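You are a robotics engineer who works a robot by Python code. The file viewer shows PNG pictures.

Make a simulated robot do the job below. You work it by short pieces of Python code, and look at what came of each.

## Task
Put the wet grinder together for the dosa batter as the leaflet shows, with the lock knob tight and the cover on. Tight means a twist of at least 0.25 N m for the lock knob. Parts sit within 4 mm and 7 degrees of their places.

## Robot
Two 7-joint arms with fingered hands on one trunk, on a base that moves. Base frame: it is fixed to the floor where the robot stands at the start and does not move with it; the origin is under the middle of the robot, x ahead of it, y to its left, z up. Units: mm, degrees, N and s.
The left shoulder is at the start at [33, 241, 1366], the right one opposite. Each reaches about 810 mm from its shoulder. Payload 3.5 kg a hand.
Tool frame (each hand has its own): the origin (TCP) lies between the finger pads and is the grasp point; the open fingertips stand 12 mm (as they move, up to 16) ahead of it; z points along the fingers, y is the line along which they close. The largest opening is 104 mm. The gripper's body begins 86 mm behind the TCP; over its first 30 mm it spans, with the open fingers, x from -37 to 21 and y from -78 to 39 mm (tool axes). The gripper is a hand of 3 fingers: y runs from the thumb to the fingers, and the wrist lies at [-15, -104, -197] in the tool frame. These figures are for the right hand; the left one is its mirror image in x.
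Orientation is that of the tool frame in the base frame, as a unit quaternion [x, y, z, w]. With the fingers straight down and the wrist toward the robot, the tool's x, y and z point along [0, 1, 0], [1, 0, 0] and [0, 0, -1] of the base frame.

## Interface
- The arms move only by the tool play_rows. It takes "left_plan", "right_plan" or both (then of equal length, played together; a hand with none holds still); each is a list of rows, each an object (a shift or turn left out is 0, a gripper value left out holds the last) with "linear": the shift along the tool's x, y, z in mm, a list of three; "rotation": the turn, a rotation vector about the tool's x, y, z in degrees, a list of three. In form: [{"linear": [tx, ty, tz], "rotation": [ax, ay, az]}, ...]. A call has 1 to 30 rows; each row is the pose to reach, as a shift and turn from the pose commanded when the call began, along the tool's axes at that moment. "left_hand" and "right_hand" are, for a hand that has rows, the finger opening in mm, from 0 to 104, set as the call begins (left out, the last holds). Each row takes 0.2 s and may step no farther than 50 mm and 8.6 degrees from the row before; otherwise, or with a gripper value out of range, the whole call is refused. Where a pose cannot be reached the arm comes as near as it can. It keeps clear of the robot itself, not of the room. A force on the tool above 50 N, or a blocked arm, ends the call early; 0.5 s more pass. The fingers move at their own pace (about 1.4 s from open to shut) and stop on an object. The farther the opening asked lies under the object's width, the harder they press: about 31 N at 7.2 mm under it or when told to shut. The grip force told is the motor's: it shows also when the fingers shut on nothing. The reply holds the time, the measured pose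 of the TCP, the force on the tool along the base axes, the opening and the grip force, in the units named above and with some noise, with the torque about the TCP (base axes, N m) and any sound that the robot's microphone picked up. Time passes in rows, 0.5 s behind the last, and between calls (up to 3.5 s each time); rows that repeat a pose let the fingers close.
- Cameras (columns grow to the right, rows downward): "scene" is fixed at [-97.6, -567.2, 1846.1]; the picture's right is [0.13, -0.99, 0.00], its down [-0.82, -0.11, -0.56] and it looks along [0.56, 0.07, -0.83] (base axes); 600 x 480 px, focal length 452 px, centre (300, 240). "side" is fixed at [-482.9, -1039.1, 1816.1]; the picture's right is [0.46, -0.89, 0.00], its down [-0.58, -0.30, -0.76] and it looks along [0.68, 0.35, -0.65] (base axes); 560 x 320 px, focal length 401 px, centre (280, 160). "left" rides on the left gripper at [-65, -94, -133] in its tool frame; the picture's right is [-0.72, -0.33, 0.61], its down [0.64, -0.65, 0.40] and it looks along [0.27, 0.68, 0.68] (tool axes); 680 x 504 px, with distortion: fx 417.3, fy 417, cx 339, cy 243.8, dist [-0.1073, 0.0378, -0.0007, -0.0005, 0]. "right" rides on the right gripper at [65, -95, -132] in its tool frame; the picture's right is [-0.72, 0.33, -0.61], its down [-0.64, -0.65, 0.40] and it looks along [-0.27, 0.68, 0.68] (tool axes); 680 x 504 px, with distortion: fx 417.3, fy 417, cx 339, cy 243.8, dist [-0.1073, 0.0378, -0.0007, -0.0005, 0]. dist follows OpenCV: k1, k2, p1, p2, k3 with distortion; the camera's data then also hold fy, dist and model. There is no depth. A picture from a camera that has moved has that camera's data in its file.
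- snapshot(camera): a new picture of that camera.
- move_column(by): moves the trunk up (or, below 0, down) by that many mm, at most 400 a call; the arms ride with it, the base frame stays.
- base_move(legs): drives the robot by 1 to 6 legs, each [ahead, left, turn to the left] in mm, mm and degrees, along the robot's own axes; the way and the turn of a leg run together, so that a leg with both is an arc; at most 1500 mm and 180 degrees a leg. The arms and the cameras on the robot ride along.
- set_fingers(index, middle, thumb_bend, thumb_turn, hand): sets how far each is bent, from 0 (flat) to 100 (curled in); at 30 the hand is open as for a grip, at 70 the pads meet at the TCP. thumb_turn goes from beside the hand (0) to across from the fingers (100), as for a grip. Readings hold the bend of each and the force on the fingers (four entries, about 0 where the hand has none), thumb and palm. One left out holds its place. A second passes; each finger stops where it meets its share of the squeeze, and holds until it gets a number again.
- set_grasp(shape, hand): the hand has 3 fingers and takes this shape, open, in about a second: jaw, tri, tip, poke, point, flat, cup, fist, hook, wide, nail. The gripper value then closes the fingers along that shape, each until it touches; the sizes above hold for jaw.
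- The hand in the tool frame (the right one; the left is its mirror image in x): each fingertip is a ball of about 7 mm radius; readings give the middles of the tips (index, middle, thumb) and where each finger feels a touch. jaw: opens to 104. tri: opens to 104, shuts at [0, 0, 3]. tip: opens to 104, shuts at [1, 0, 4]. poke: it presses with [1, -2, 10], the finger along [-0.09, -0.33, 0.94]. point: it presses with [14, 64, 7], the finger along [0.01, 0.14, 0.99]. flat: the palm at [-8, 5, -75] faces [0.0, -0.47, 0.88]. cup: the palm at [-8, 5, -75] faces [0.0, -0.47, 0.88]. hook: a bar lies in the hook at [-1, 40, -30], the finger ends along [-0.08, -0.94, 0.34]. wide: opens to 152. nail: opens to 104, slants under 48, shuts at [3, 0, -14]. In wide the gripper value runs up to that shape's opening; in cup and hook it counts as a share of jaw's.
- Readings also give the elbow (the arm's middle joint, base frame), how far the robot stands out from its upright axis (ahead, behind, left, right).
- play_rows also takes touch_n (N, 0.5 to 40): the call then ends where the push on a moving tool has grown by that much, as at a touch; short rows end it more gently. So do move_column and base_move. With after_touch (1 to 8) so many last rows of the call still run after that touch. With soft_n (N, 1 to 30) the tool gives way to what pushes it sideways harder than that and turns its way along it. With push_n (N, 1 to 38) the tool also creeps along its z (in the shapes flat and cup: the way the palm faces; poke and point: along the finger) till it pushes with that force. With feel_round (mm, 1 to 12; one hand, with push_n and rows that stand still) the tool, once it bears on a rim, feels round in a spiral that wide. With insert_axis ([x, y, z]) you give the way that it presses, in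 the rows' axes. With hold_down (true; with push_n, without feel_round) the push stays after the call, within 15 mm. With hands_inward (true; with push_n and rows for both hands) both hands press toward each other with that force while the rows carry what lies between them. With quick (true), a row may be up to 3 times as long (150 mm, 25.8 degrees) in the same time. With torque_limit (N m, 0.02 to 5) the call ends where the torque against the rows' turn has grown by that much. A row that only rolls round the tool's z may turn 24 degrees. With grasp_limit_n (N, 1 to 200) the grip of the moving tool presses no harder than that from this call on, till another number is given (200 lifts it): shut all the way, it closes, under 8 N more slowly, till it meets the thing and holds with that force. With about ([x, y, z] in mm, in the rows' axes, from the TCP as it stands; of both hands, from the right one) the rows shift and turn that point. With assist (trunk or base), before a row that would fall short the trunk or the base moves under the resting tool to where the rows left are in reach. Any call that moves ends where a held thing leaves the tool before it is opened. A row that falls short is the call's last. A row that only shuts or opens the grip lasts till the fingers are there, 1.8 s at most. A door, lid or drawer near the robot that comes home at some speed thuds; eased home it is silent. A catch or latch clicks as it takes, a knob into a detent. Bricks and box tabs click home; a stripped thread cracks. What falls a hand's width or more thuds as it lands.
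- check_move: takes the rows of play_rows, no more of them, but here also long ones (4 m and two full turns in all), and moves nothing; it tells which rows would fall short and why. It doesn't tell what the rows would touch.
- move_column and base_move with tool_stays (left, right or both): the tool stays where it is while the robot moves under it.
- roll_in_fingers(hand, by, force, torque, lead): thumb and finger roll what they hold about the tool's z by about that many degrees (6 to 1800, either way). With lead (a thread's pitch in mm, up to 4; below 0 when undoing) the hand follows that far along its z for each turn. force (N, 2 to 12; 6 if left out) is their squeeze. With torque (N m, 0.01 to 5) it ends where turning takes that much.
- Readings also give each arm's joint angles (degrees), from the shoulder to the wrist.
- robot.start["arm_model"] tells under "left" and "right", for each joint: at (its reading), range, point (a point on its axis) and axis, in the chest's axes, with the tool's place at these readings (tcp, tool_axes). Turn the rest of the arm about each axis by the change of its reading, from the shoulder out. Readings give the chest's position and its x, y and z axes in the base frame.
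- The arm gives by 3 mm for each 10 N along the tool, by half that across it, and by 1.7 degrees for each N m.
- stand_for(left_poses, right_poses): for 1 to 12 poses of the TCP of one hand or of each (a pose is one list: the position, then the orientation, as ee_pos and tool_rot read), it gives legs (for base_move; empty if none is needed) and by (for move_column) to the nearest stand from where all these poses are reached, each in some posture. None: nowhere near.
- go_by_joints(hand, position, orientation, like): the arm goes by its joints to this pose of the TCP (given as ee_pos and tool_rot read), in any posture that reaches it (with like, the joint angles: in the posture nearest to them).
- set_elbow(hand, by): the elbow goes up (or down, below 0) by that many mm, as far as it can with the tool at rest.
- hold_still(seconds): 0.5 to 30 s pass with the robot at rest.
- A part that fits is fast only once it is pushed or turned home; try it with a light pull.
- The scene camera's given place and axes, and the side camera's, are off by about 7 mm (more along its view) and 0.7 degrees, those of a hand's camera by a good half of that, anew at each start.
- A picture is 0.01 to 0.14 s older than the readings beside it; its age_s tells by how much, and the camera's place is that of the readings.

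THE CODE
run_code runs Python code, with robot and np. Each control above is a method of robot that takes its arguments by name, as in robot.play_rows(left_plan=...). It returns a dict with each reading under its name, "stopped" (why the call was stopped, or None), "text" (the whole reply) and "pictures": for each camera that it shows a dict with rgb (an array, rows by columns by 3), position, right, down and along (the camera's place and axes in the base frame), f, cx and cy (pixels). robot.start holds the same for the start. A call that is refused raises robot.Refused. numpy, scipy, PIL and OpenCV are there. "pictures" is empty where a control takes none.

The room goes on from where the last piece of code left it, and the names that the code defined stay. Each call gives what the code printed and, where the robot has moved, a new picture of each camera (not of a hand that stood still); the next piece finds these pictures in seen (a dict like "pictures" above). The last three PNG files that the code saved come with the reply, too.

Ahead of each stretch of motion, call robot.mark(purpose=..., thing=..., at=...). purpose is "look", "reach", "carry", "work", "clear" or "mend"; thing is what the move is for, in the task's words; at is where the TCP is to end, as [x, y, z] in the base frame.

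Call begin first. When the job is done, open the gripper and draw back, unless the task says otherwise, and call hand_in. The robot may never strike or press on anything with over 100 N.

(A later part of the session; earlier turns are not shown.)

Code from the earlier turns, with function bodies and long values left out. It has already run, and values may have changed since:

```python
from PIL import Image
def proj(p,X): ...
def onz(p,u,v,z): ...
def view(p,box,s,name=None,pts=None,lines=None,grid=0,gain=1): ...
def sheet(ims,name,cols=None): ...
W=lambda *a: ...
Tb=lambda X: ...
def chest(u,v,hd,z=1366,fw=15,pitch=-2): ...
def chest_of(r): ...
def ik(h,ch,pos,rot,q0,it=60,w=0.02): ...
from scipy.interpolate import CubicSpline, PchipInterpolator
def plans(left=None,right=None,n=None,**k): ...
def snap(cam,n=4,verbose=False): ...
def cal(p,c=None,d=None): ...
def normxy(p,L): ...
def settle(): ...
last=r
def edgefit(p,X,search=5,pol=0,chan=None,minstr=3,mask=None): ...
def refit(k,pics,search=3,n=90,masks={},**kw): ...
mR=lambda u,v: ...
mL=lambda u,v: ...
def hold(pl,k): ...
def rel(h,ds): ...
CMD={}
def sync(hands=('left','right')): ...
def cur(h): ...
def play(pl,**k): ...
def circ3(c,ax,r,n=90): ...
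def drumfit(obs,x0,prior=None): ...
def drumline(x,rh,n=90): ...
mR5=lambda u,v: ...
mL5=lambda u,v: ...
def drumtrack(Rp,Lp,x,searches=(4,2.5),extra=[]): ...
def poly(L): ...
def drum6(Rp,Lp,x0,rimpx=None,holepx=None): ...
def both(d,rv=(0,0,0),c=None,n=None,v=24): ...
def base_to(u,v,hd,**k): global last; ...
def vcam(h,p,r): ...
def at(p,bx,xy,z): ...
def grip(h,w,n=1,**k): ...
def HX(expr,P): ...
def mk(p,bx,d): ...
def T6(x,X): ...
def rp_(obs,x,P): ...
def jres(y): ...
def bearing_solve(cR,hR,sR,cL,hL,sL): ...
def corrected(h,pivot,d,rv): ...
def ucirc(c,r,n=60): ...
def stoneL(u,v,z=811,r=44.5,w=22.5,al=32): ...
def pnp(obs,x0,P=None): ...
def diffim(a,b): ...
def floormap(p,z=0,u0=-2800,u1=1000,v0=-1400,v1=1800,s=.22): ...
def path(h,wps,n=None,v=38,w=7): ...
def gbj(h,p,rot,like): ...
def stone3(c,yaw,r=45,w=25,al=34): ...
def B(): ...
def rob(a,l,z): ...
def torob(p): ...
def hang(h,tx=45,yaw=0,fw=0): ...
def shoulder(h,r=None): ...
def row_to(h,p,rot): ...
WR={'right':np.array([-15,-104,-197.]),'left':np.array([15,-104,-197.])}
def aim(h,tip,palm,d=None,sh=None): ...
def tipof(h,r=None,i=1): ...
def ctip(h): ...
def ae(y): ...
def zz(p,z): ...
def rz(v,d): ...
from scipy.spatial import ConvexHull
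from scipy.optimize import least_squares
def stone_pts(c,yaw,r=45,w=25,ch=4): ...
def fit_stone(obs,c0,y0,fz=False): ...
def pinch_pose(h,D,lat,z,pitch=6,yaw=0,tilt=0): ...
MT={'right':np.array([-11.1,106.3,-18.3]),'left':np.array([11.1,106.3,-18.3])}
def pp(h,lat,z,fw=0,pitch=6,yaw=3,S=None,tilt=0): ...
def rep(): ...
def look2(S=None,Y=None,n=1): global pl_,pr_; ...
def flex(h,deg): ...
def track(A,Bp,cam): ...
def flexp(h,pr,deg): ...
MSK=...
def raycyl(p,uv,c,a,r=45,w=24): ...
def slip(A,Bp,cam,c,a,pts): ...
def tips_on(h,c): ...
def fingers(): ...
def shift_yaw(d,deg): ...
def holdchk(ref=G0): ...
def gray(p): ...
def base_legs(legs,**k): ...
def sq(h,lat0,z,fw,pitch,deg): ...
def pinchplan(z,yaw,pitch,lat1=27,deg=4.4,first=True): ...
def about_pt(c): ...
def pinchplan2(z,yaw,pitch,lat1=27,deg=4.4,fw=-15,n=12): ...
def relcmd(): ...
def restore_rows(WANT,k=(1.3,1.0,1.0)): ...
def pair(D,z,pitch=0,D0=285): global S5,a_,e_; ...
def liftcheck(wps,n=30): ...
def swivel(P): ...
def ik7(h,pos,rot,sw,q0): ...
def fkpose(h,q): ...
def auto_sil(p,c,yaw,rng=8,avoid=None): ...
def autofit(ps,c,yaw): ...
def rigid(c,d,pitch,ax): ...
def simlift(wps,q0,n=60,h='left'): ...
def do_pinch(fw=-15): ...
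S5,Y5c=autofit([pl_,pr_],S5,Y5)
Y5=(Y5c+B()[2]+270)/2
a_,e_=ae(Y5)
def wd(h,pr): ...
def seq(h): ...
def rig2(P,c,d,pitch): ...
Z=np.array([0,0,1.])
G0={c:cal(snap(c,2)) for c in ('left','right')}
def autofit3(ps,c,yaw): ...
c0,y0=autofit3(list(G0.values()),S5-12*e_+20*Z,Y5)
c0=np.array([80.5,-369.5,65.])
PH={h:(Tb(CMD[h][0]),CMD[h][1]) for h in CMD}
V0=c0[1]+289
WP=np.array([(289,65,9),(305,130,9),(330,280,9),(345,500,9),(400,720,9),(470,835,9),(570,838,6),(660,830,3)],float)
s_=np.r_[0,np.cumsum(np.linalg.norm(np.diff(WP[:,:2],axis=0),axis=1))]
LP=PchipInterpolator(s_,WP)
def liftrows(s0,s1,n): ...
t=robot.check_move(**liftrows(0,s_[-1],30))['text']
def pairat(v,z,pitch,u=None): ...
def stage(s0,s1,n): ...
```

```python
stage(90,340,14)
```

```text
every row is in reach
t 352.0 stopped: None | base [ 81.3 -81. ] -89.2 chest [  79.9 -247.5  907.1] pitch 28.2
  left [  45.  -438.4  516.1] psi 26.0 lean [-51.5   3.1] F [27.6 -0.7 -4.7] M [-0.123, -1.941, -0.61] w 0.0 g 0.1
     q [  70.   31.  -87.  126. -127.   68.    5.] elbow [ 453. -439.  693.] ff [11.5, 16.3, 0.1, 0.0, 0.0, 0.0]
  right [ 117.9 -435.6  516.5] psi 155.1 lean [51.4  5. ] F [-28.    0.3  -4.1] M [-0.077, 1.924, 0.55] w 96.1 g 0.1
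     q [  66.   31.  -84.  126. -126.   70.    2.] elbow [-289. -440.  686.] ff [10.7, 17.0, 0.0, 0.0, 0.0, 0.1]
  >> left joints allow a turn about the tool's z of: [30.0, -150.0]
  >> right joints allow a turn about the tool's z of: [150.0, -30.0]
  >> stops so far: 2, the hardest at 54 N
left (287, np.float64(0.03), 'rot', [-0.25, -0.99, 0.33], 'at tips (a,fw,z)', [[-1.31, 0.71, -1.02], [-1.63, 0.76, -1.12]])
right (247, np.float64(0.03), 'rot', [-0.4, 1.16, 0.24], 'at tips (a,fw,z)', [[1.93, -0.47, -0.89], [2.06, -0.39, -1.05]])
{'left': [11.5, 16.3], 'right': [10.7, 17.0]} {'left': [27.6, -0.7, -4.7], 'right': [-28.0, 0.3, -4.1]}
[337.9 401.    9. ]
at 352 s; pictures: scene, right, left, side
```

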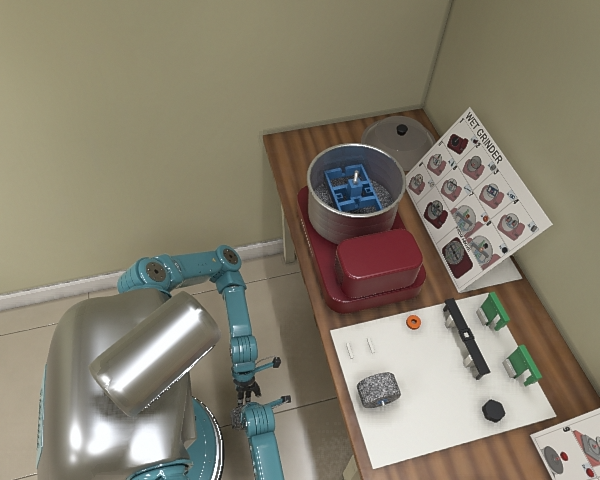

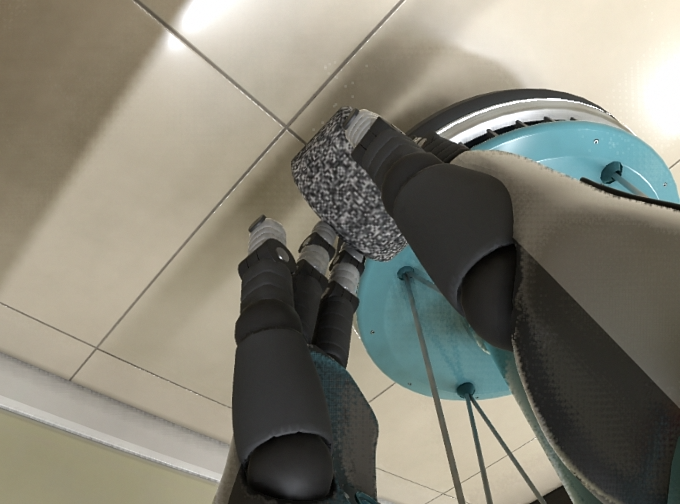

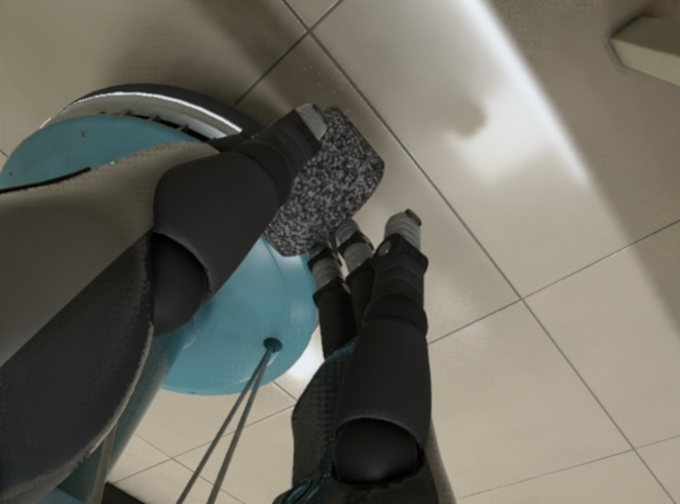

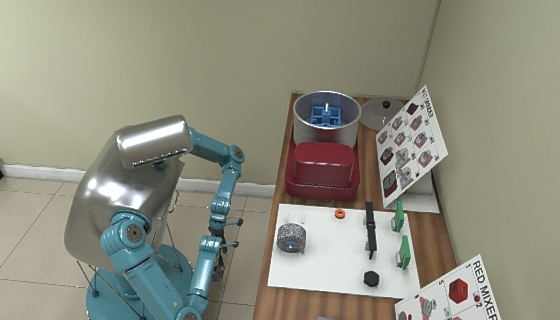

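```python
ch=chest_of(last)
for h in CMD:
    q=np.array(last[h+'_joint angles'],float); print(h)
    for i,s in enumerate(np.linspace(340,s_[-1],40)):
        D,z,p=LP(s); P,rot=pairat(V0-D,z,p)[h]; q,e,m,PP=ik(h,ch,W(P),rot,q,it=12)
        if i%4==3: print(round(s),round(D),round(z),q.round().astype(int).tolist(),round(e),'elb',PP[3].round().tolist(),'wr',(P+Tb(rot.apply(WR[h]))).round().tolist())
print(robot.start['arm_model']['left'])
```

```text
left
390 341 451 [73, 31, -84, 132, -124, 69, 10] 0 elb [453.0, -455.0, 705.0] wr [175.0, -456.0, 742.0]
457 347 517 [84, 29, -81, 138, -114, 72, 18] 0 elb [446.0, -492.0, 745.0] wr [175.0, -462.0, 808.0]
524 359 583 [97, 28, -76, 139, -100, 72, 23] 0 elb [441.0, -524.0, 803.0] wr [175.0, -474.0, 874.0]
591 376 649 [109, 28, -72, 135, -85, 72, 22] 0 elb [440.0, -539.0, 864.0] wr [175.0, -491.0, 940.0]
657 397 712 [119, 27, -67, 128, -72, 74, 18] 0 elb [438.0, -541.0, 912.0] wr [175.0, -512.0, 1003.0]
724 424 782 [128, 25, -64, 116, -62, 79, 13] 0 elb [429.0, -539.0, 956.0] wr [175.0, -539.0, 1072.0]
791 463 833 [134, 22, -64, 101, -56, 85, 5] 0 elb [415.0, -536.0, 987.0] wr [175.0, -578.0, 1124.0]
858 524 837 [135, 20, -68, 87, -57, 88, -7] 0 elb [401.0, -538.0, 993.0] wr [175.0, -631.0, 1129.0]
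925 593 837 [137, 15, -73, 70, -58, 91, -20] 0 elb [375.0, -542.0, 1002.0] wr [175.0, -689.0, 1130.0]
991 660 830 [138, 7, -77, 49, -59, 93, -35] 0 elb [332.0, -545.0, 1007.0] wr [174.0, -744.0, 1123.0]
right
390 341 451 [71, 31, -82, 133, -123, 70, 8] 0 elb [-290.0, -457.0, 700.0] wr [-14.0, -459.0, 742.0]
457 347 517 [83, 30, -79, 138, -113, 73, 16] 0 elb [-284.0, -496.0, 741.0] wr [-14.0, -465.0, 808.0]
524 359 583 [96, 29, -76, 139, -99, 73, 22] 0 elb [-278.0, -530.0, 801.0] wr [-14.0, -477.0, 874.0]
591 376 649 [109, 29, -71, 136, -84, 72, 21] 0 elb [-278.0, -545.0, 862.0] wr [-14.0, -494.0, 940.0]
657 397 712 [119, 28, -67, 128, -71, 74, 18] 0 elb [-276.0, -548.0, 911.0] wr [-14.0, -515.0, 1003.0]
724 424 782 [127, 26, -64, 116, -61, 80, 12] 0 elb [-268.0, -546.0, 955.0] wr [-14.0, -542.0, 1073.0]
791 463 833 [134, 24, -64, 101, -56, 86, 4] 0 elb [-254.0, -542.0, 986.0] wr [-14.0, -581.0, 1124.0]
858 524 837 [135, 21, -68, 88, -56, 89, -7] 0 elb [-241.0, -544.0, 993.0] wr [-14.0, -635.0, 1129.0]
925 593 837 [137, 16, -73, 71, -57, 91, -21] 0 elb [-216.0, -547.0, 1001.0] wr [-14.0, -692.0, 1130.0]
991 660 830 [138, 9, -77, 50, -58, 94, -35] 0 elb [-175.0, -551.0, 1006.0] wr [-14.0, -747.0, 1123.0]
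{'at': [61.48, -9.17, -35.87, 87.09, 6.41, -110.46, 38.71], 'range': [[-66.0, 170.0], [-23.0, 147.0], [-147.0, 147.0], [2.0, 144.0], [-164.0, 164.0], [-115.0, 115.0], [-172.0, 172.0]], 'point': [[20.0, 173.5, 0.0], [20.0, 240.5, 0.0], [98.5, 226.1, -42.6], [290.4, 175.8, -120.4], [345.9, 119.9, -69.8], [411.8, 9.0, 68.7], [446.4, 9.0, 25.9]], 'axis': [[0.0, -1.0, 0.0], [0.4774, 0.0, 0.8787], [-0.8675, 0.1594, 0.4713], [-0.3932, -0.7999, -0.4533], [-0.3485, 0.5859, -0.7317], [-0.4857, -0.7805, -0.3936], [-0.6293, -0.0003, 0.7772]], 'slides': [False, False, False, False, False, False, False], 'tcp': [523.1, -6.0, -124.8], 'tool_axes': [[-0.0003, 1.0, 0.0001], [0.9994, 0.0003, 0.0348], [0.0348, 0.0002, -0.9994]]}
at 352 s; pictures: none, as the robot has not moved
```

```python
WID=0.
def liftrows(s0,s1,n,w1=None):
    w1=WID if w1 is None else w1
    t=(np.arange(n)+.5); vel=np.minimum(1,np.minimum(t,n-t)/2.5); f=np.cumsum(vel)/vel.sum(); ss=s0+(s1-s0)*f
    Q=[pairat(V0-D,z,p) for D,z,p in LP(ss)]
    return {h+'_plan':[row_to(h,q[h][0]+(-1 if h=='left' else 1)*a_*(WID+(w1-WID)*g),q[h][1]) for q,g in zip(Q,f)] for h in CMD}
def stage(s0,s1,n,w1=None):
    global WID
    pl=liftrows(s0,s1,n,w1); t=robot.check_move(**pl)['text']; print(t.split('\n')[0][:200])
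    if t.startswith('every'):
        r=play(pl); holdchk(G0); print(LP(s1))
        if w1 is not None: WID=w1
stage(340,560,14,1.5)
```

```text
every row is in reach
t 355.3 stopped: None | base [ 81.2 -81. ] -89.2 chest [  79.9 -247.8  906.6] pitch 28.3
  left [  45.  -467.4  736.5] psi 25.2 lean [-51.3   3.6] F [31.4 -0.4 -3.5] M [-0.137, -2.247, -0.74] w 95.9 g 0.1
     q [ 95.  24. -64. 137. -91.  87.  22.] elbow [ 424. -529.  798.] ff [13.0, 19.4, 0.0, 0.0, 0.1, 0.0]
  right [ 117.3 -465.6  737.7] psi 156.2 lean [51.1  5.4] F [-31.8   0.2  -4. ] M [-0.099, 2.276, 0.64] w 96.1 g 0.1
     q [ 92.  23. -61. 137. -91.  91.  21.] elbow [-253. -534.  785.] ff [11.7, 20.1, 0.0, 0.0, 0.1, 0.0]
  >> left joints allow a turn about the tool's z of: [10.0, -70.0]
  >> right joints allow a turn about the tool's z of: [70.0, -10.0]
  >> stops so far: 2, the hardest at 54 N
left (287, np.float64(0.04), 'rot', [0.27, -2.45, 1.04], 'at tips (a,fw,z)', [[0.23, 0.8, -0.63], [-0.66, 0.74, -0.54]])
right (247, np.float64(0.01), 'rot', [0.15, 0.39, -0.08], 'at tips (a,fw,z)', [[-0.33, -0.58, -0.93], [-0.23, -0.61, -0.87]])
{'left': [13.0, 19.4], 'right': [11.7, 20.1]} {'left': [31.4, -0.4, -3.5], 'right': [-31.8, 0.2, -4.0]}
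[367.6 619.2   9. ]
at 355 s; pictures: scene, right, left, side
```

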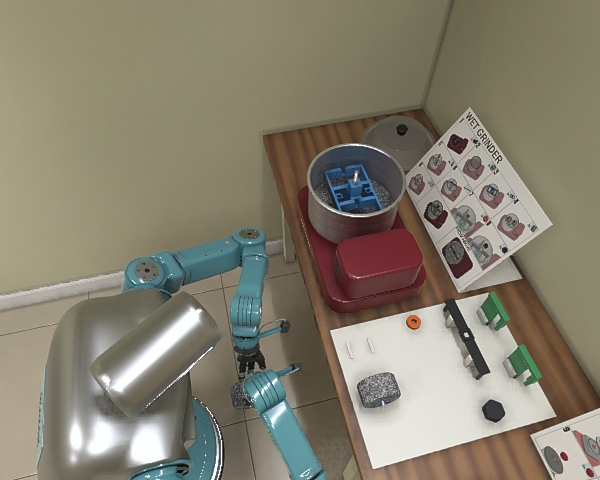

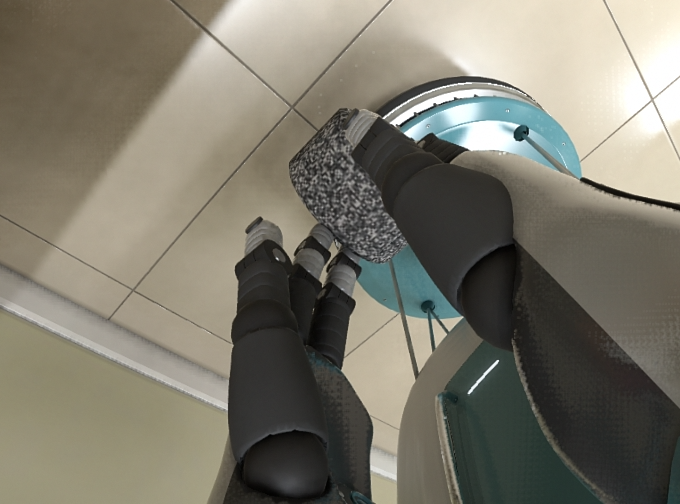

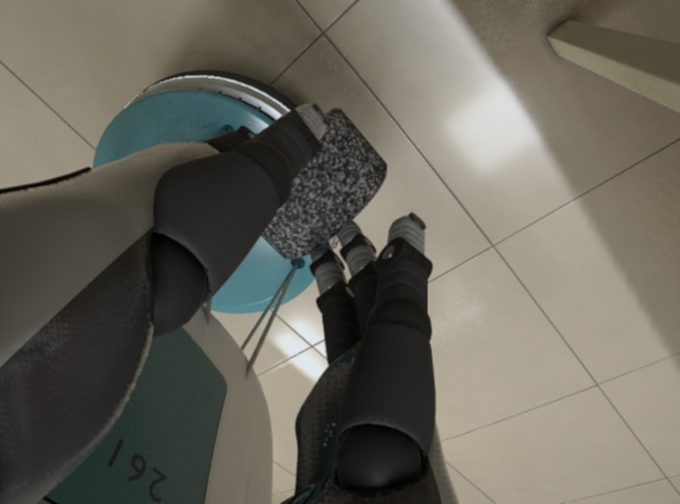

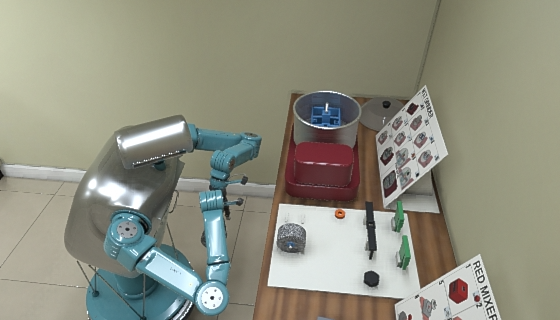

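```python
stage(560,830,16,2.5)
```

```text
every row is in reach
t 359.0 stopped: None | base [ 81.3 -81. ] -89.2 chest [  79.8 -247.8  906.9] pitch 28.3
  left [  45.1 -593.3  955.2] psi 25.3 lean [-51.4   3.3] F [31.6  0.7 -5.1] M [-0.081, -2.269, -0.65] w 95.9 g 0.1
     q [124.  14. -49.  91. -67. 106.   4.] elbow [ 376. -556.  947.] ff [12.6, 18.8, 0.1, 0.0, 0.0, 0.0]
  right [ 116.6 -591.7  956.3] psi 156.5 lean [51.4  4.8] F [-31.3  -0.1  -3.4] M [-0.136, 2.237, 0.64] w 0.2 g 0.1
     q [126.  16. -52.  92. -65. 103.   3.] elbow [-220. -560.  957.] ff [12.6, 18.8, 0.0, 0.0, 0.0, 0.0]
  >> left joints allow a turn about the tool's z of: [180.0, -150.0]
  >> right joints allow a turn about the tool's z of: [150.0, -180.0]
  >> stops so far: 2, the hardest at 54 N
left (287, np.float64(0.03), 'rot', [-0.12, 0.17, 1.65], 'at tips (a,fw,z)', [[0.59, 1.04, -1.14], [-0.04, 1.05, -1.19]])
right (247, np.float64(0.03), 'rot', [-0.62, 2.57, 0.89], 'at tips (a,fw,z)', [[-0.05, -0.46, -1.51], [0.08, -0.34, -1.76]])
{'left': [12.6, 18.8], 'right': [12.6, 18.8]} {'left': [31.6, 0.7, -5.1], 'right': [-31.3, -0.1, -3.4]}
[494.6 836.4   8.6]
at 359 s; pictures: scene, right, left, side
```

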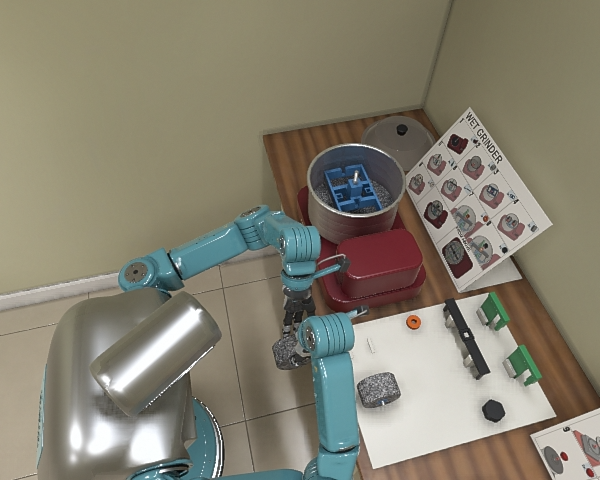

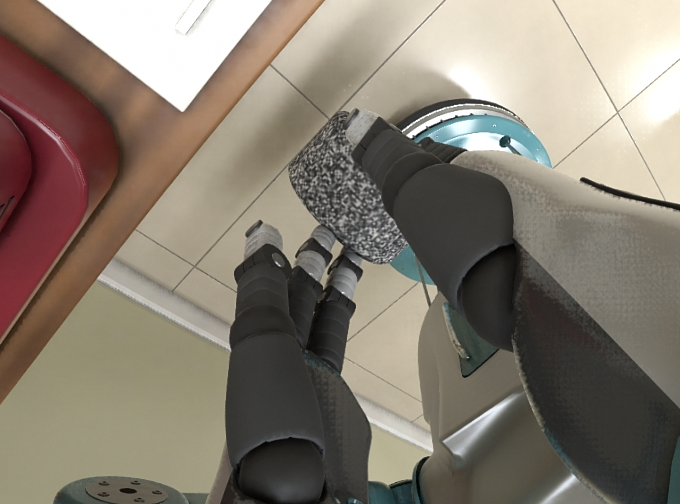

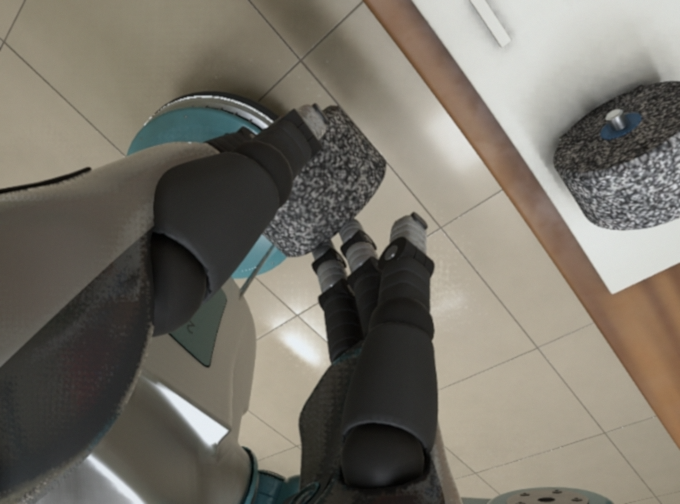

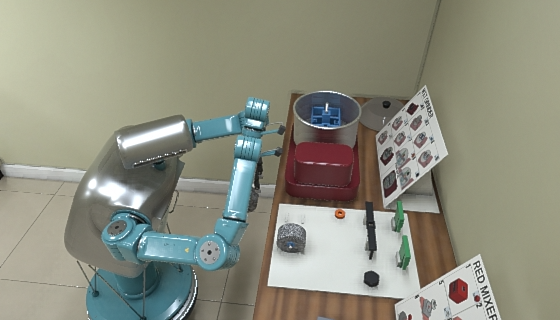

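```python
stage(830,s_[-1],12,2.5)
pr_=cal(snap('right',2)); pl_=cal(snap('left',2))
cc=np.array([80.5,V0-660,829]); L=stone3(cc,Y5)+[W(np.array([[55,v,774],[101,v,774]])) for v in(-741-27.5,-741+27.5)]
A=view(pr_,(160,0,480,320),2,lines=L,grid=20); Bm=view(pl_,(200,0,520,320),2,lines=L,grid=20)
im=Image.new('RGB',(A.width*2,A.height)); im.paste(Bm,(0,0)); im.paste(A,(A.width,0)); im.save('a.png')
```

```text
every row is in reach
t 361.9 stopped: None | base [ 81.2 -81. ] -89.2 chest [  80.3 -248.6  904.4] pitch 28.5
  left [  46.3 -747.1  949.7] psi 16.9 lean [-51.7   0.7] F [28.3  1.4 -5.3] M [-0.006, -2.106, -0.41] w 0.0 g 0.0
     q [136.   5. -66.  46. -71. 103. -34.] elbow [ 323. -549.  994.] ff [9.7, 18.7, 0.1, 0.1, 0.0, 0.0]
  right [ 114.  -746.4  949.7] psi 165.0 lean [51.7  2.5] F [-27.5  -1.4  -5. ] M [-0.113, 2.078, 0.49] w 0.2 g 0.0
     q [136.   6. -69.  46. -68. 102. -36.] elbow [-164. -553.  994.] ff [9.8, 18.6, 0.0, 0.1, 0.0, 0.1]
  >> left joints allow a turn about the tool's z of: [130.0, -20.0]
  >> right joints allow a turn about the tool's z of: [20.0, -130.0]
  >> stops so far: 2, the hardest at 54 N
left (287, np.float64(0.04), 'rot', [-1.2, 0.11, 1.51], 'at tips (a,fw,z)', [[0.5, 0.75, -1.4], [-0.09, 0.97, -1.89]])
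right (247, np.float64(0.04), 'rot', [-1.62, 1.14, 1.55], 'at tips (a,fw,z)', [[-0.03, -0.69, -1.41], [-0.44, -0.39, -2.06]])
{'left': [9.7, 18.7], 'right': [9.8, 18.6]} {'left': [28.3, 1.4, -5.3], 'right': [-27.5, -1.4, -5.0]}
[660. 830.   3.]
at 362 s; pictures: scene, right, left, side, a.png
```

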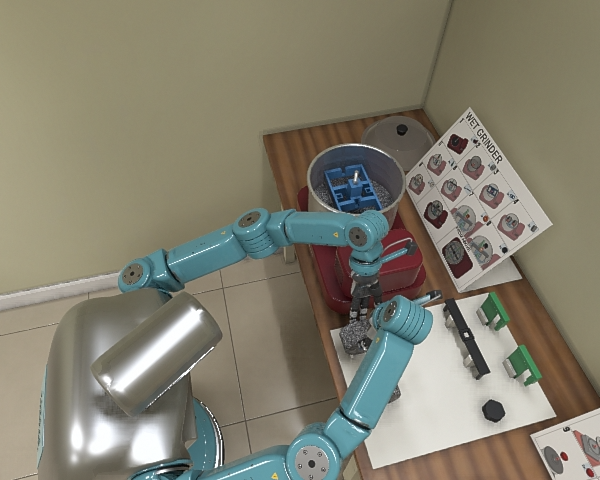

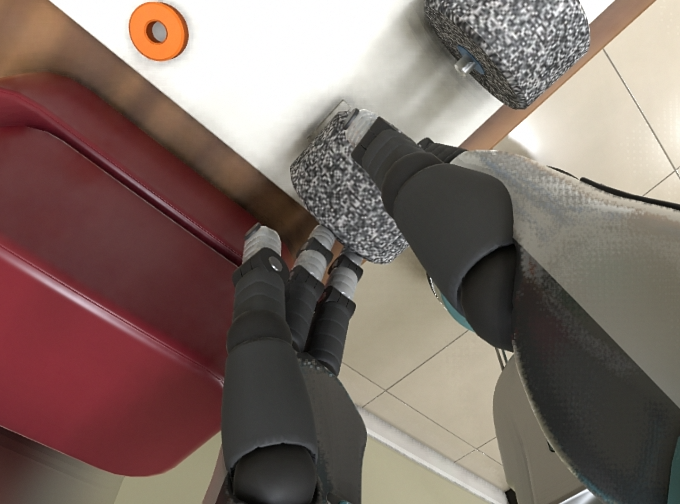

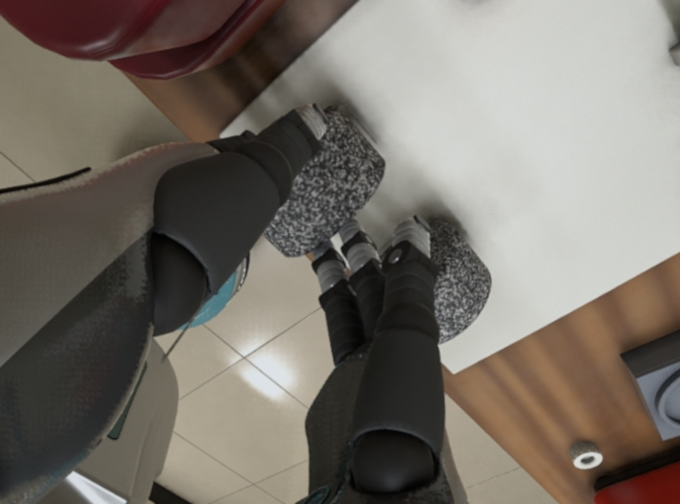

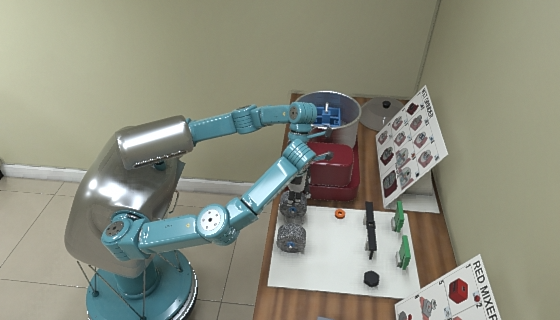

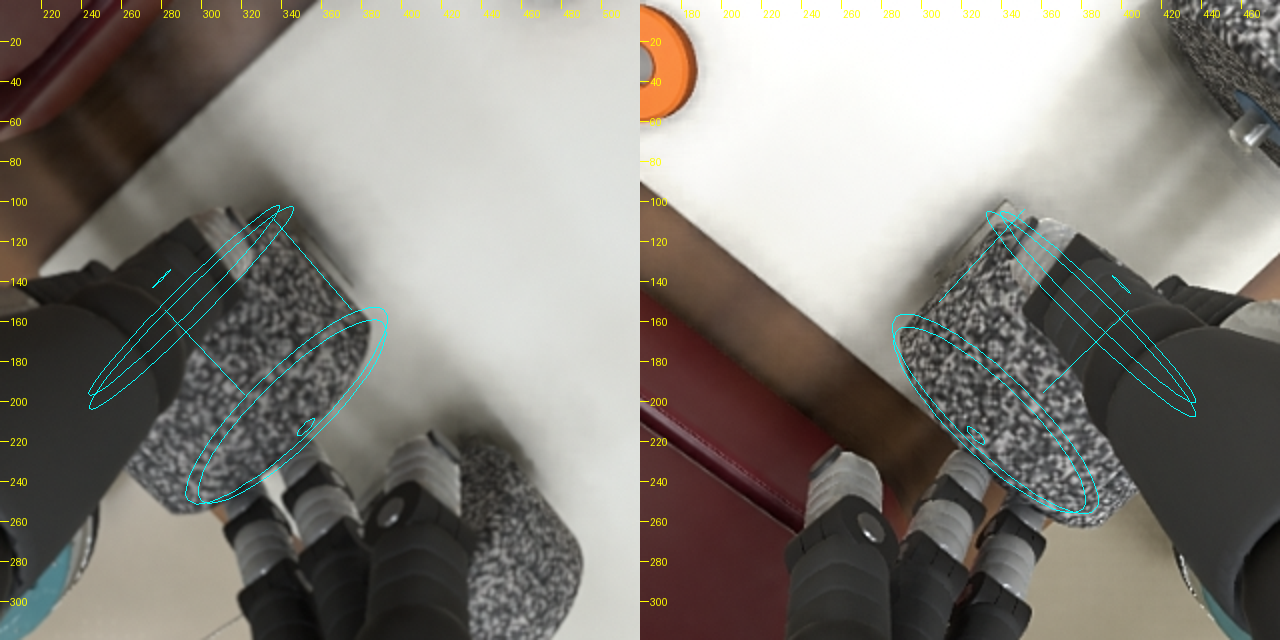

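```python
def carried(A,Bp,X):
    MA=np.c_[A['right'],A['down'],A['along']]; MB=np.c_[Bp['right'],Bp['down'],Bp['along']]
    return Tb(Bp['position']+MB@(MA.T@(W(X)-A['position'])))
pr_=cal(snap('right',4)); pl_=cal(snap('left',4))
print(carried(G0['right'],pr_,c0),carried(G0['left'],pl_,c0))
cc=(carried(G0['right'],pr_,c0)+carried(G0['left'],pl_,c0))/2-[0,0,1.5]
A=view(pr_,(280,80,380,180),6,grid=10); Bm=view(pl_,(300,80,400,180),6,grid=10,gain=1.2)
im=Image.new('RGB',(A.width*2,A.height)); im.paste(Bm,(0,0)); im.paste(A,(A.width,0)); im.save('a.png')
L=stone3(cc,Y5)+stone3(np.array([-43.5,-739,811]),180)
A=view(pr_,(100,0,600,300),1.4,lines=L,pts=[W([108.1,-895.7,781])]); Bm=view(pl_,(200,80,700,380),1.4,lines=L)
im=Image.new('RGB',(A.width*2,A.height)); im.paste(Bm,(0,0)); im.paste(A,(A.width,0)); im.save('b.png')
```

```text
[  80.2 -738.4  837.3] [  81.2 -734.3  836.9]
at 362 s; pictures: a.png, b.png
```

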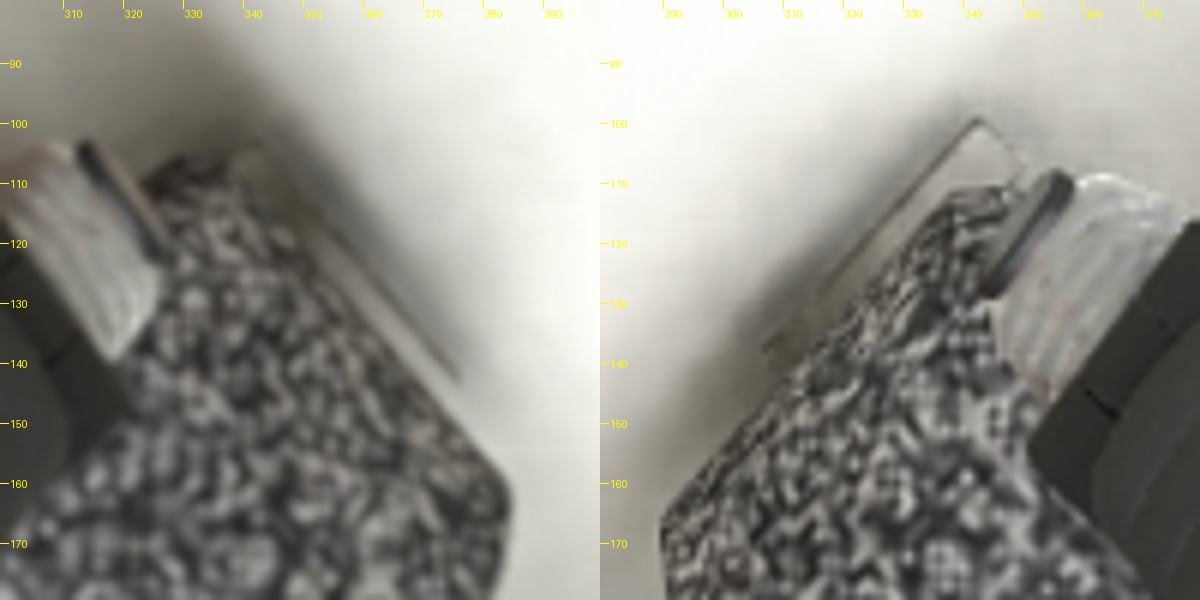

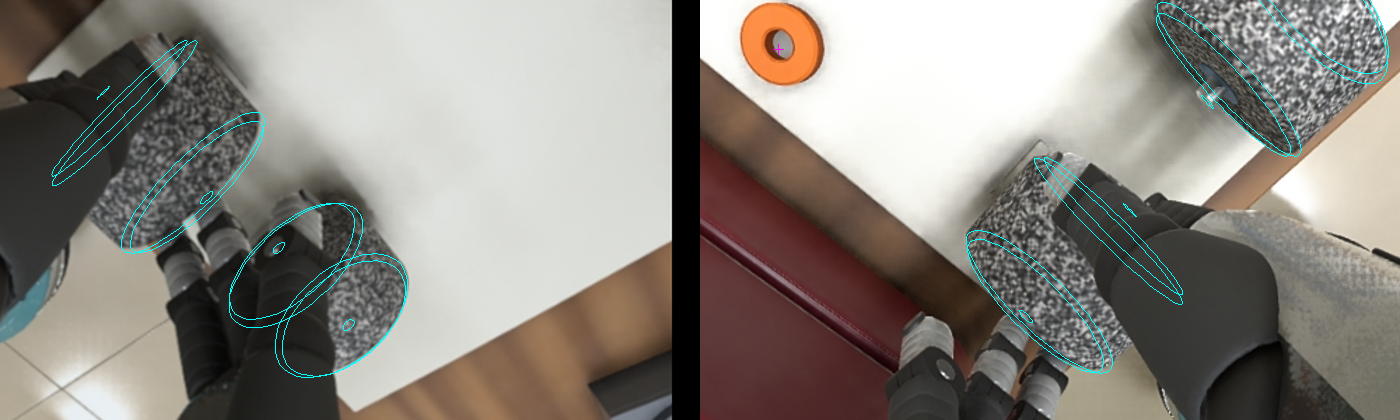

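```python
for z in (767,773):
    print(z,[Tb(onz(pr_,uv,z)).round(1).tolist() for uv in [(342.5,99.3),(306.5,138),(350,107)]],[Tb(onz(pl_,uv,z)).round(1).tolist() for uv in [(342,103.5),(376,143)]])
print(Tb(onz(pr_,(158,31),781)))
```

```text
Traceback (most recent call last):
  File "code192", line 2, in <module>
    print(z,[Tb(onz(pr_,uv,z)).round(1).tolist() for uv in [(342.5,99.3),(306.5,138),(350,107)]],[Tb(onz(pl_,uv,z)).round(1).tolist() for uv in [(342,103.5),(376,143)]])
                ~~~^^^^^^^^^^
TypeError: onz() missing 1 required positional argument: 'z'
at 362 s; pictures: none, as the robot has not moved
```

```python
for z in (767,773):
    print(z,[Tb(onz(pr_,*uv,z)).round(1).tolist() for uv in [(342.5,99.3),(306.5,138),(350,107)]],[Tb(onz(pl_,*uv,z)).round(1).tolist() for uv in [(342,103.5),(376,143)]])
print(Tb(onz(pr_,158,31,781)))
```

```text
767 [[57.6, -774.8, 767.0], [96.9, -775.1, 767.0], [57.9, -766.9, 767.0]] [[99.4, -773.1, 767.0], [59.8, -773.5, 767.0]]
773 [[57.1, -775.8, 773.0], [95.6, -776.1, 773.0], [57.4, -768.1, 773.0]] [[100.0, -774.1, 773.0], [61.2, -774.5, 773.0]]
[ 105.1 -896.   781. ]
at 362 s; pictures: none, as the robot has not moved
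```

```python
def prow(Q,w): return {h+'_plan':[row_to(h,q[h][0]+(-1 if h=='left' else 1)*a_*ww,q[h][1]) for q,ww in zip(Q,w)] for h in CMD}
Q=[pairat(V0-660-dv,830-dz,3,u=79.5) for dv,dz in [(2,2),(5,7),(6,13),(6,18),(6,21.5),(6,24),(6,25)]]
pl=prow(Q,[WID]*7); t=robot.check_move(**pl)['text']; print(t.split('\n')[0][:200])
if t.startswith('every'): r=play(hold(pl,2)); G1=holdchk(G0); print(carried(G0['right'],G1['right'],c0),carried(G0['left'],G1['left'],c0))
```

```text
every row is in reach
t 364.2 stopped: None | base [ 81.3 -81. ] -89.2 chest [  79.3 -248.   906. ] pitch 28.4
  left [  44.6 -752.9  926.2] psi 16.1 lean [-51.4   0.6] F [26.9 -0.6  2. ] M [-0.001, -2.366, -0.46] w 96.2 g 0.0
     q [133.   5. -68.  48. -72. 101. -35.] elbow [ 325. -550.  982.] ff [9.3, 17.8, 0.0, 0.0, 0.0, 0.0]
  right [ 113.6 -751.7  926.5] psi 165.1 lean [51.5  2.2] F [-28.1   0.6   0.4] M [-0.04, 2.317, 0.43] w 96.2 g 0.0
     q [134.   8. -70.  49. -69. 100. -36.] elbow [-169. -557.  985.] ff [9.0, 19.3, 0.0, 0.0, 0.0, 0.0]
  >> left joints allow a turn about the tool's z of: [180.0, -20.0]
  >> right joints allow a turn about the tool's z of: [20.0, -180.0]
  >> stops so far: 2, the hardest at 54 N
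left (287, np.float64(0.03), 'rot', [0.56, 0.07, 1.6], 'at tips (a,fw,z)', [[1.64, 0.52, -0.47], [1.01, 0.4, -0.24]])
right (247, np.float64(0.03), 'rot', [0.29, 2.0, 1.61], 'at tips (a,fw,z)', [[-0.7, -0.09, -1.49], [-0.96, -0.15, -1.37]])
{'left': [9.3, 17.8], 'right': [9.0, 19.3]} {'left': [26.9, -0.6, 2.0], 'right': [-28.1, 0.6, 0.4]}
[  78.  -742.7  815.7] [  79.9 -740.7  814.3]
at 364 s; pictures: scene, right, left, side
```

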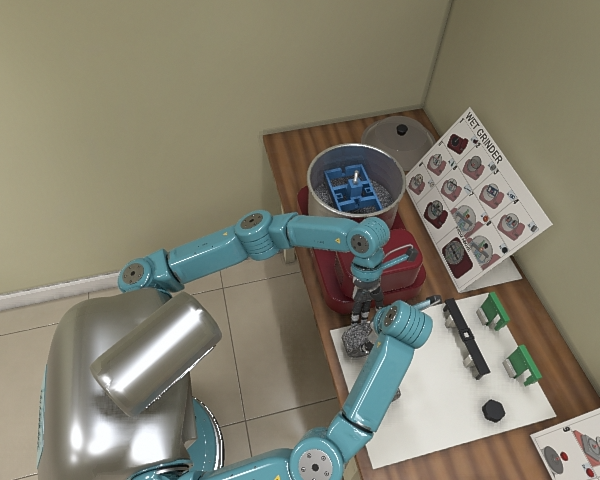

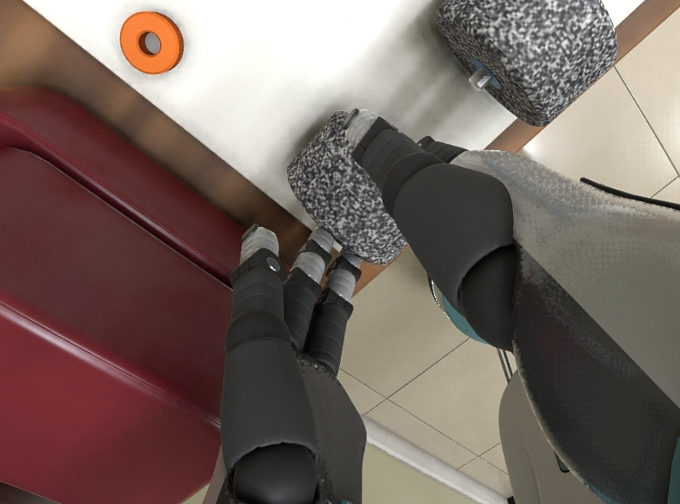

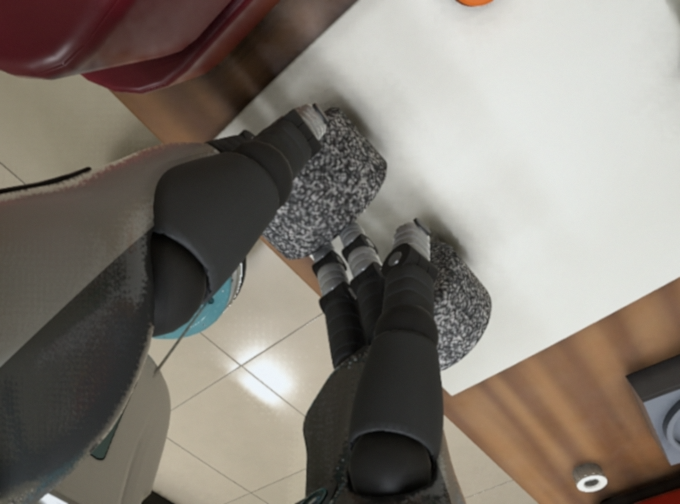

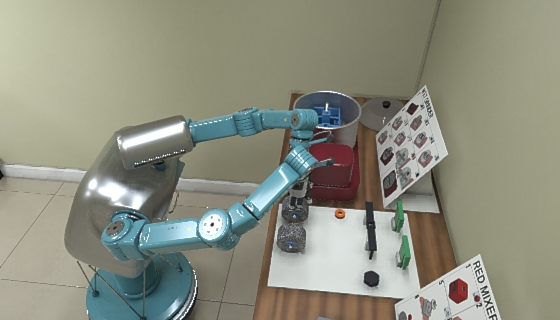

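```python
P0={h:(Tb(CMD[h][0]),CMD[h][1]) for h in CMD}
def relp(h,f,w,dz=0,dv=0):
    p,rot=flexp(h,P0[h],-5.1*f); s=-1 if h=='left' else 1
    return p+s*a_*w+[0,dv,dz],rot
seq_=[(.15,0,0),(.35,0,0),(.55,0,0),(.75,1,0),(.9,3,0),(1,6,1),(1,10,3),(1,12,12),(1,13,30),(1,13,50),(1,13,60)]
for h in CMD: print(h,[ (relp(h,*s)[0]+Tb(relp(h,*s)[1].apply(MT[h]))).round(0).tolist() for s in seq_[::2]])
pl={h+'_plan':[row_to(h,*relp(h,*s)) for s in seq_] for h in CMD}
t=robot.check_move(**pl)['text']; print(t.split('\n')[0][:200])
robot.mark(purpose='clear',thing='roller stone, back on its chocks',at=W(relp('right',*seq_[-1])[0]).tolist())
if t.startswith('every'): r=play(pl)
```

```text
left [[88.0, -727.0, 837.0], [97.0, -727.0, 834.0], [109.0, -727.0, 832.0], [118.0, -727.0, 835.0], [121.0, -727.0, 862.0], [121.0, -727.0, 892.0]]
right [[69.0, -728.0, 837.0], [60.0, -728.0, 834.0], [48.0, -728.0, 832.0], [39.0, -729.0, 835.0], [36.0, -729.0, 862.0], [36.0, -729.0, 892.0]]
every row is in reach
t 366.9 stopped: None | base [ 81.3 -81. ] -89.2 chest [  79.3 -248.2  905.9] pitch 28.4
  left [  58.5 -752.6  977.3] psi 15.4 lean [-51.4   0.5] F [ 0.5 -0.3  0.2] M [0.0, 0.0, -0.02] w 0.2 g 0.1
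     q [140.   1. -67.  34. -71. 107. -40.] elbow [ 302. -537. 1019.] ff [0.0, 0.0, 0.0, 0.1, 0.0, 0.0]
  right [ 100.1 -752.5  977.6] psi 166.0 lean [51.3  1.8] F [ 0.2 -0.1 -0.3] M [0.004, 0.009, -0.02] w 0.0 g 0.0
     q [140.   4. -69.  37. -69. 107. -40.] elbow [-150. -546. 1019.] ff [0.0, 0.0, 0.0, 0.0, 0.1, 0.0]
  >> left joints allow a turn about the tool's z of: [130.0, 0.0]
  >> right joints allow a turn about the tool's z of: [10.0, -140.0]
  >> stops so far: 2, the hardest at 54 N
at 367 s; pictures: scene, right, left, side
```

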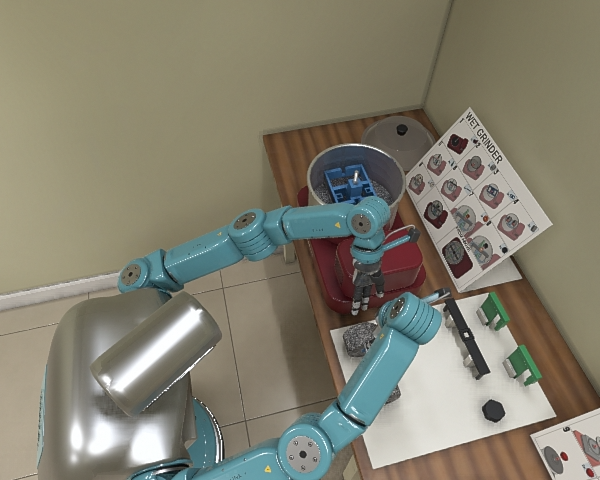

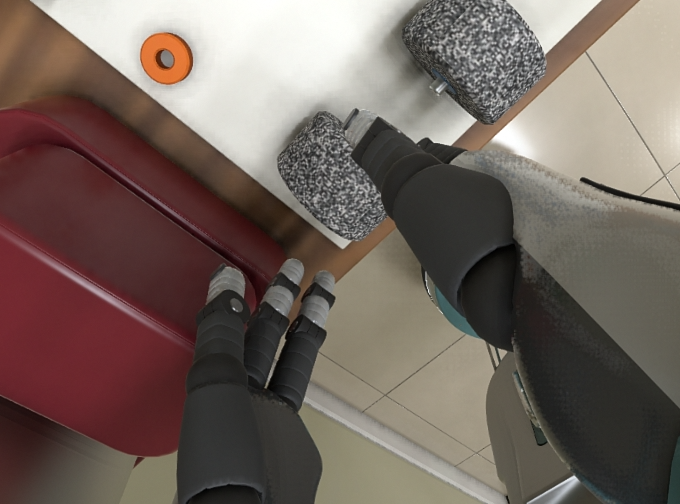

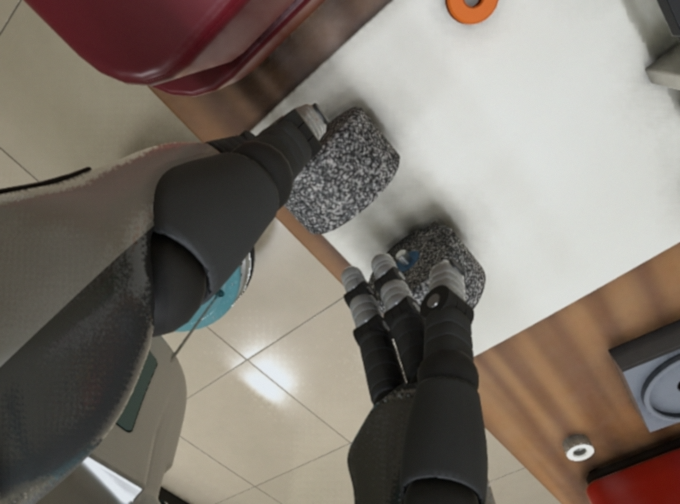

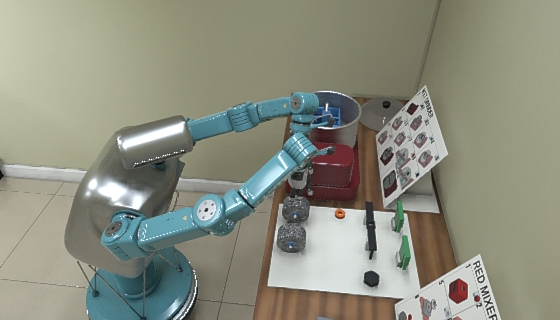

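```python
RS=cal(snap('right',4)); LS=cal(snap('left',4))
S1,Y1=autofit([RS,LS],np.array([79.,-742,812]),181)
S2,Y2=autofit([RS,LS],np.array([-43.5,-740,812]),180)
L=stone3(S1,Y1)+stone3(S2,Y2)
sheet([view(LS,(250,80,520,350),2.4,lines=L),view(RS,(260,0,560,270),2.4,lines=L)],'a.png')
def pit(h,d,deg):
    return corrected(h,Tb(CMD[h][0]),d,a_*deg)
for d,deg in [((110,110,50),20),((110,140,50),25),((140,140,60),30)]:
    w={h:[pit(h,(0,10,25),2),pit(h,(d[0]*(1 if h=='left' else -1),d[1],d[2]),deg)] for h in CMD}
    pl=plans(**w); print(d,deg,len(pl['left_plan']),robot.check_move(**pl)['text'].split('\n')[0][:200])
    for h in CMD:
        p,rot=w[h][-1]; q=last[h+'_joint angles']
        q,e,m,P=ik(h,chest_of(last),W(p),rot,q); q2,e2,m2,P2=ik(h,chest(81,-81,-89.2,1306),W(p),rot,q)
        print(h,p.round(),(p+Tb(rot.apply(MT[h]))).round(),q.round(),round(e),q2.round(),round(e2))
```

```text
stone [81.4, -748.2, 812.0] 176.2 n [15, 21] med res 1.22
stone [-42.8, -741.1, 812.0] 180.8 n [15, 12] med res 0.82
(110, 110, 50) 20 7 every row is in reach
left [ 168. -641. 1027.] [ 232. -647.  939.] [146.  39. -66.  94. -63.  96. -22.] 0 [ 72.  35. -85.  81. -92.  55. -49.] 0
right [ -11. -641. 1027.] [ -73. -649.  939.] [145.  41. -66.  95. -63.  97. -23.] 0 [ 71.  38. -84.  82. -91.  55. -51.] 0
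(110, 140, 50) 25 7 every row is in reach
left [ 168. -611. 1027.] [ 232. -625.  940.] [145.  42. -62. 104. -65.  95. -17.] 0 [  70.   41.  -85.   95. -103.   51.  -39.] 0
right [ -11. -611. 1027.] [ -73. -627.  939.] [145.  44. -61. 105. -64.  95. -18.] 0 [  69.   44.  -84.   95. -101.   51.  -42.] 0
(140, 140, 60) 30 8 every row is in reach
left [ 198. -611. 1037.] [ 262. -632.  952.] [145.  47. -60. 106. -67.  96. -21.] 0 [  68.   47.  -84.   99. -106.   48.  -41.] 0
right [ -41. -611. 1037.] [-103. -634.  951.] [144.  49. -59. 107. -66.  96. -22.] 0 [  67.   50.  -83.   99. -104.   48.  -44.] 0
at 367 s; pictures: scene, side, a.png
```

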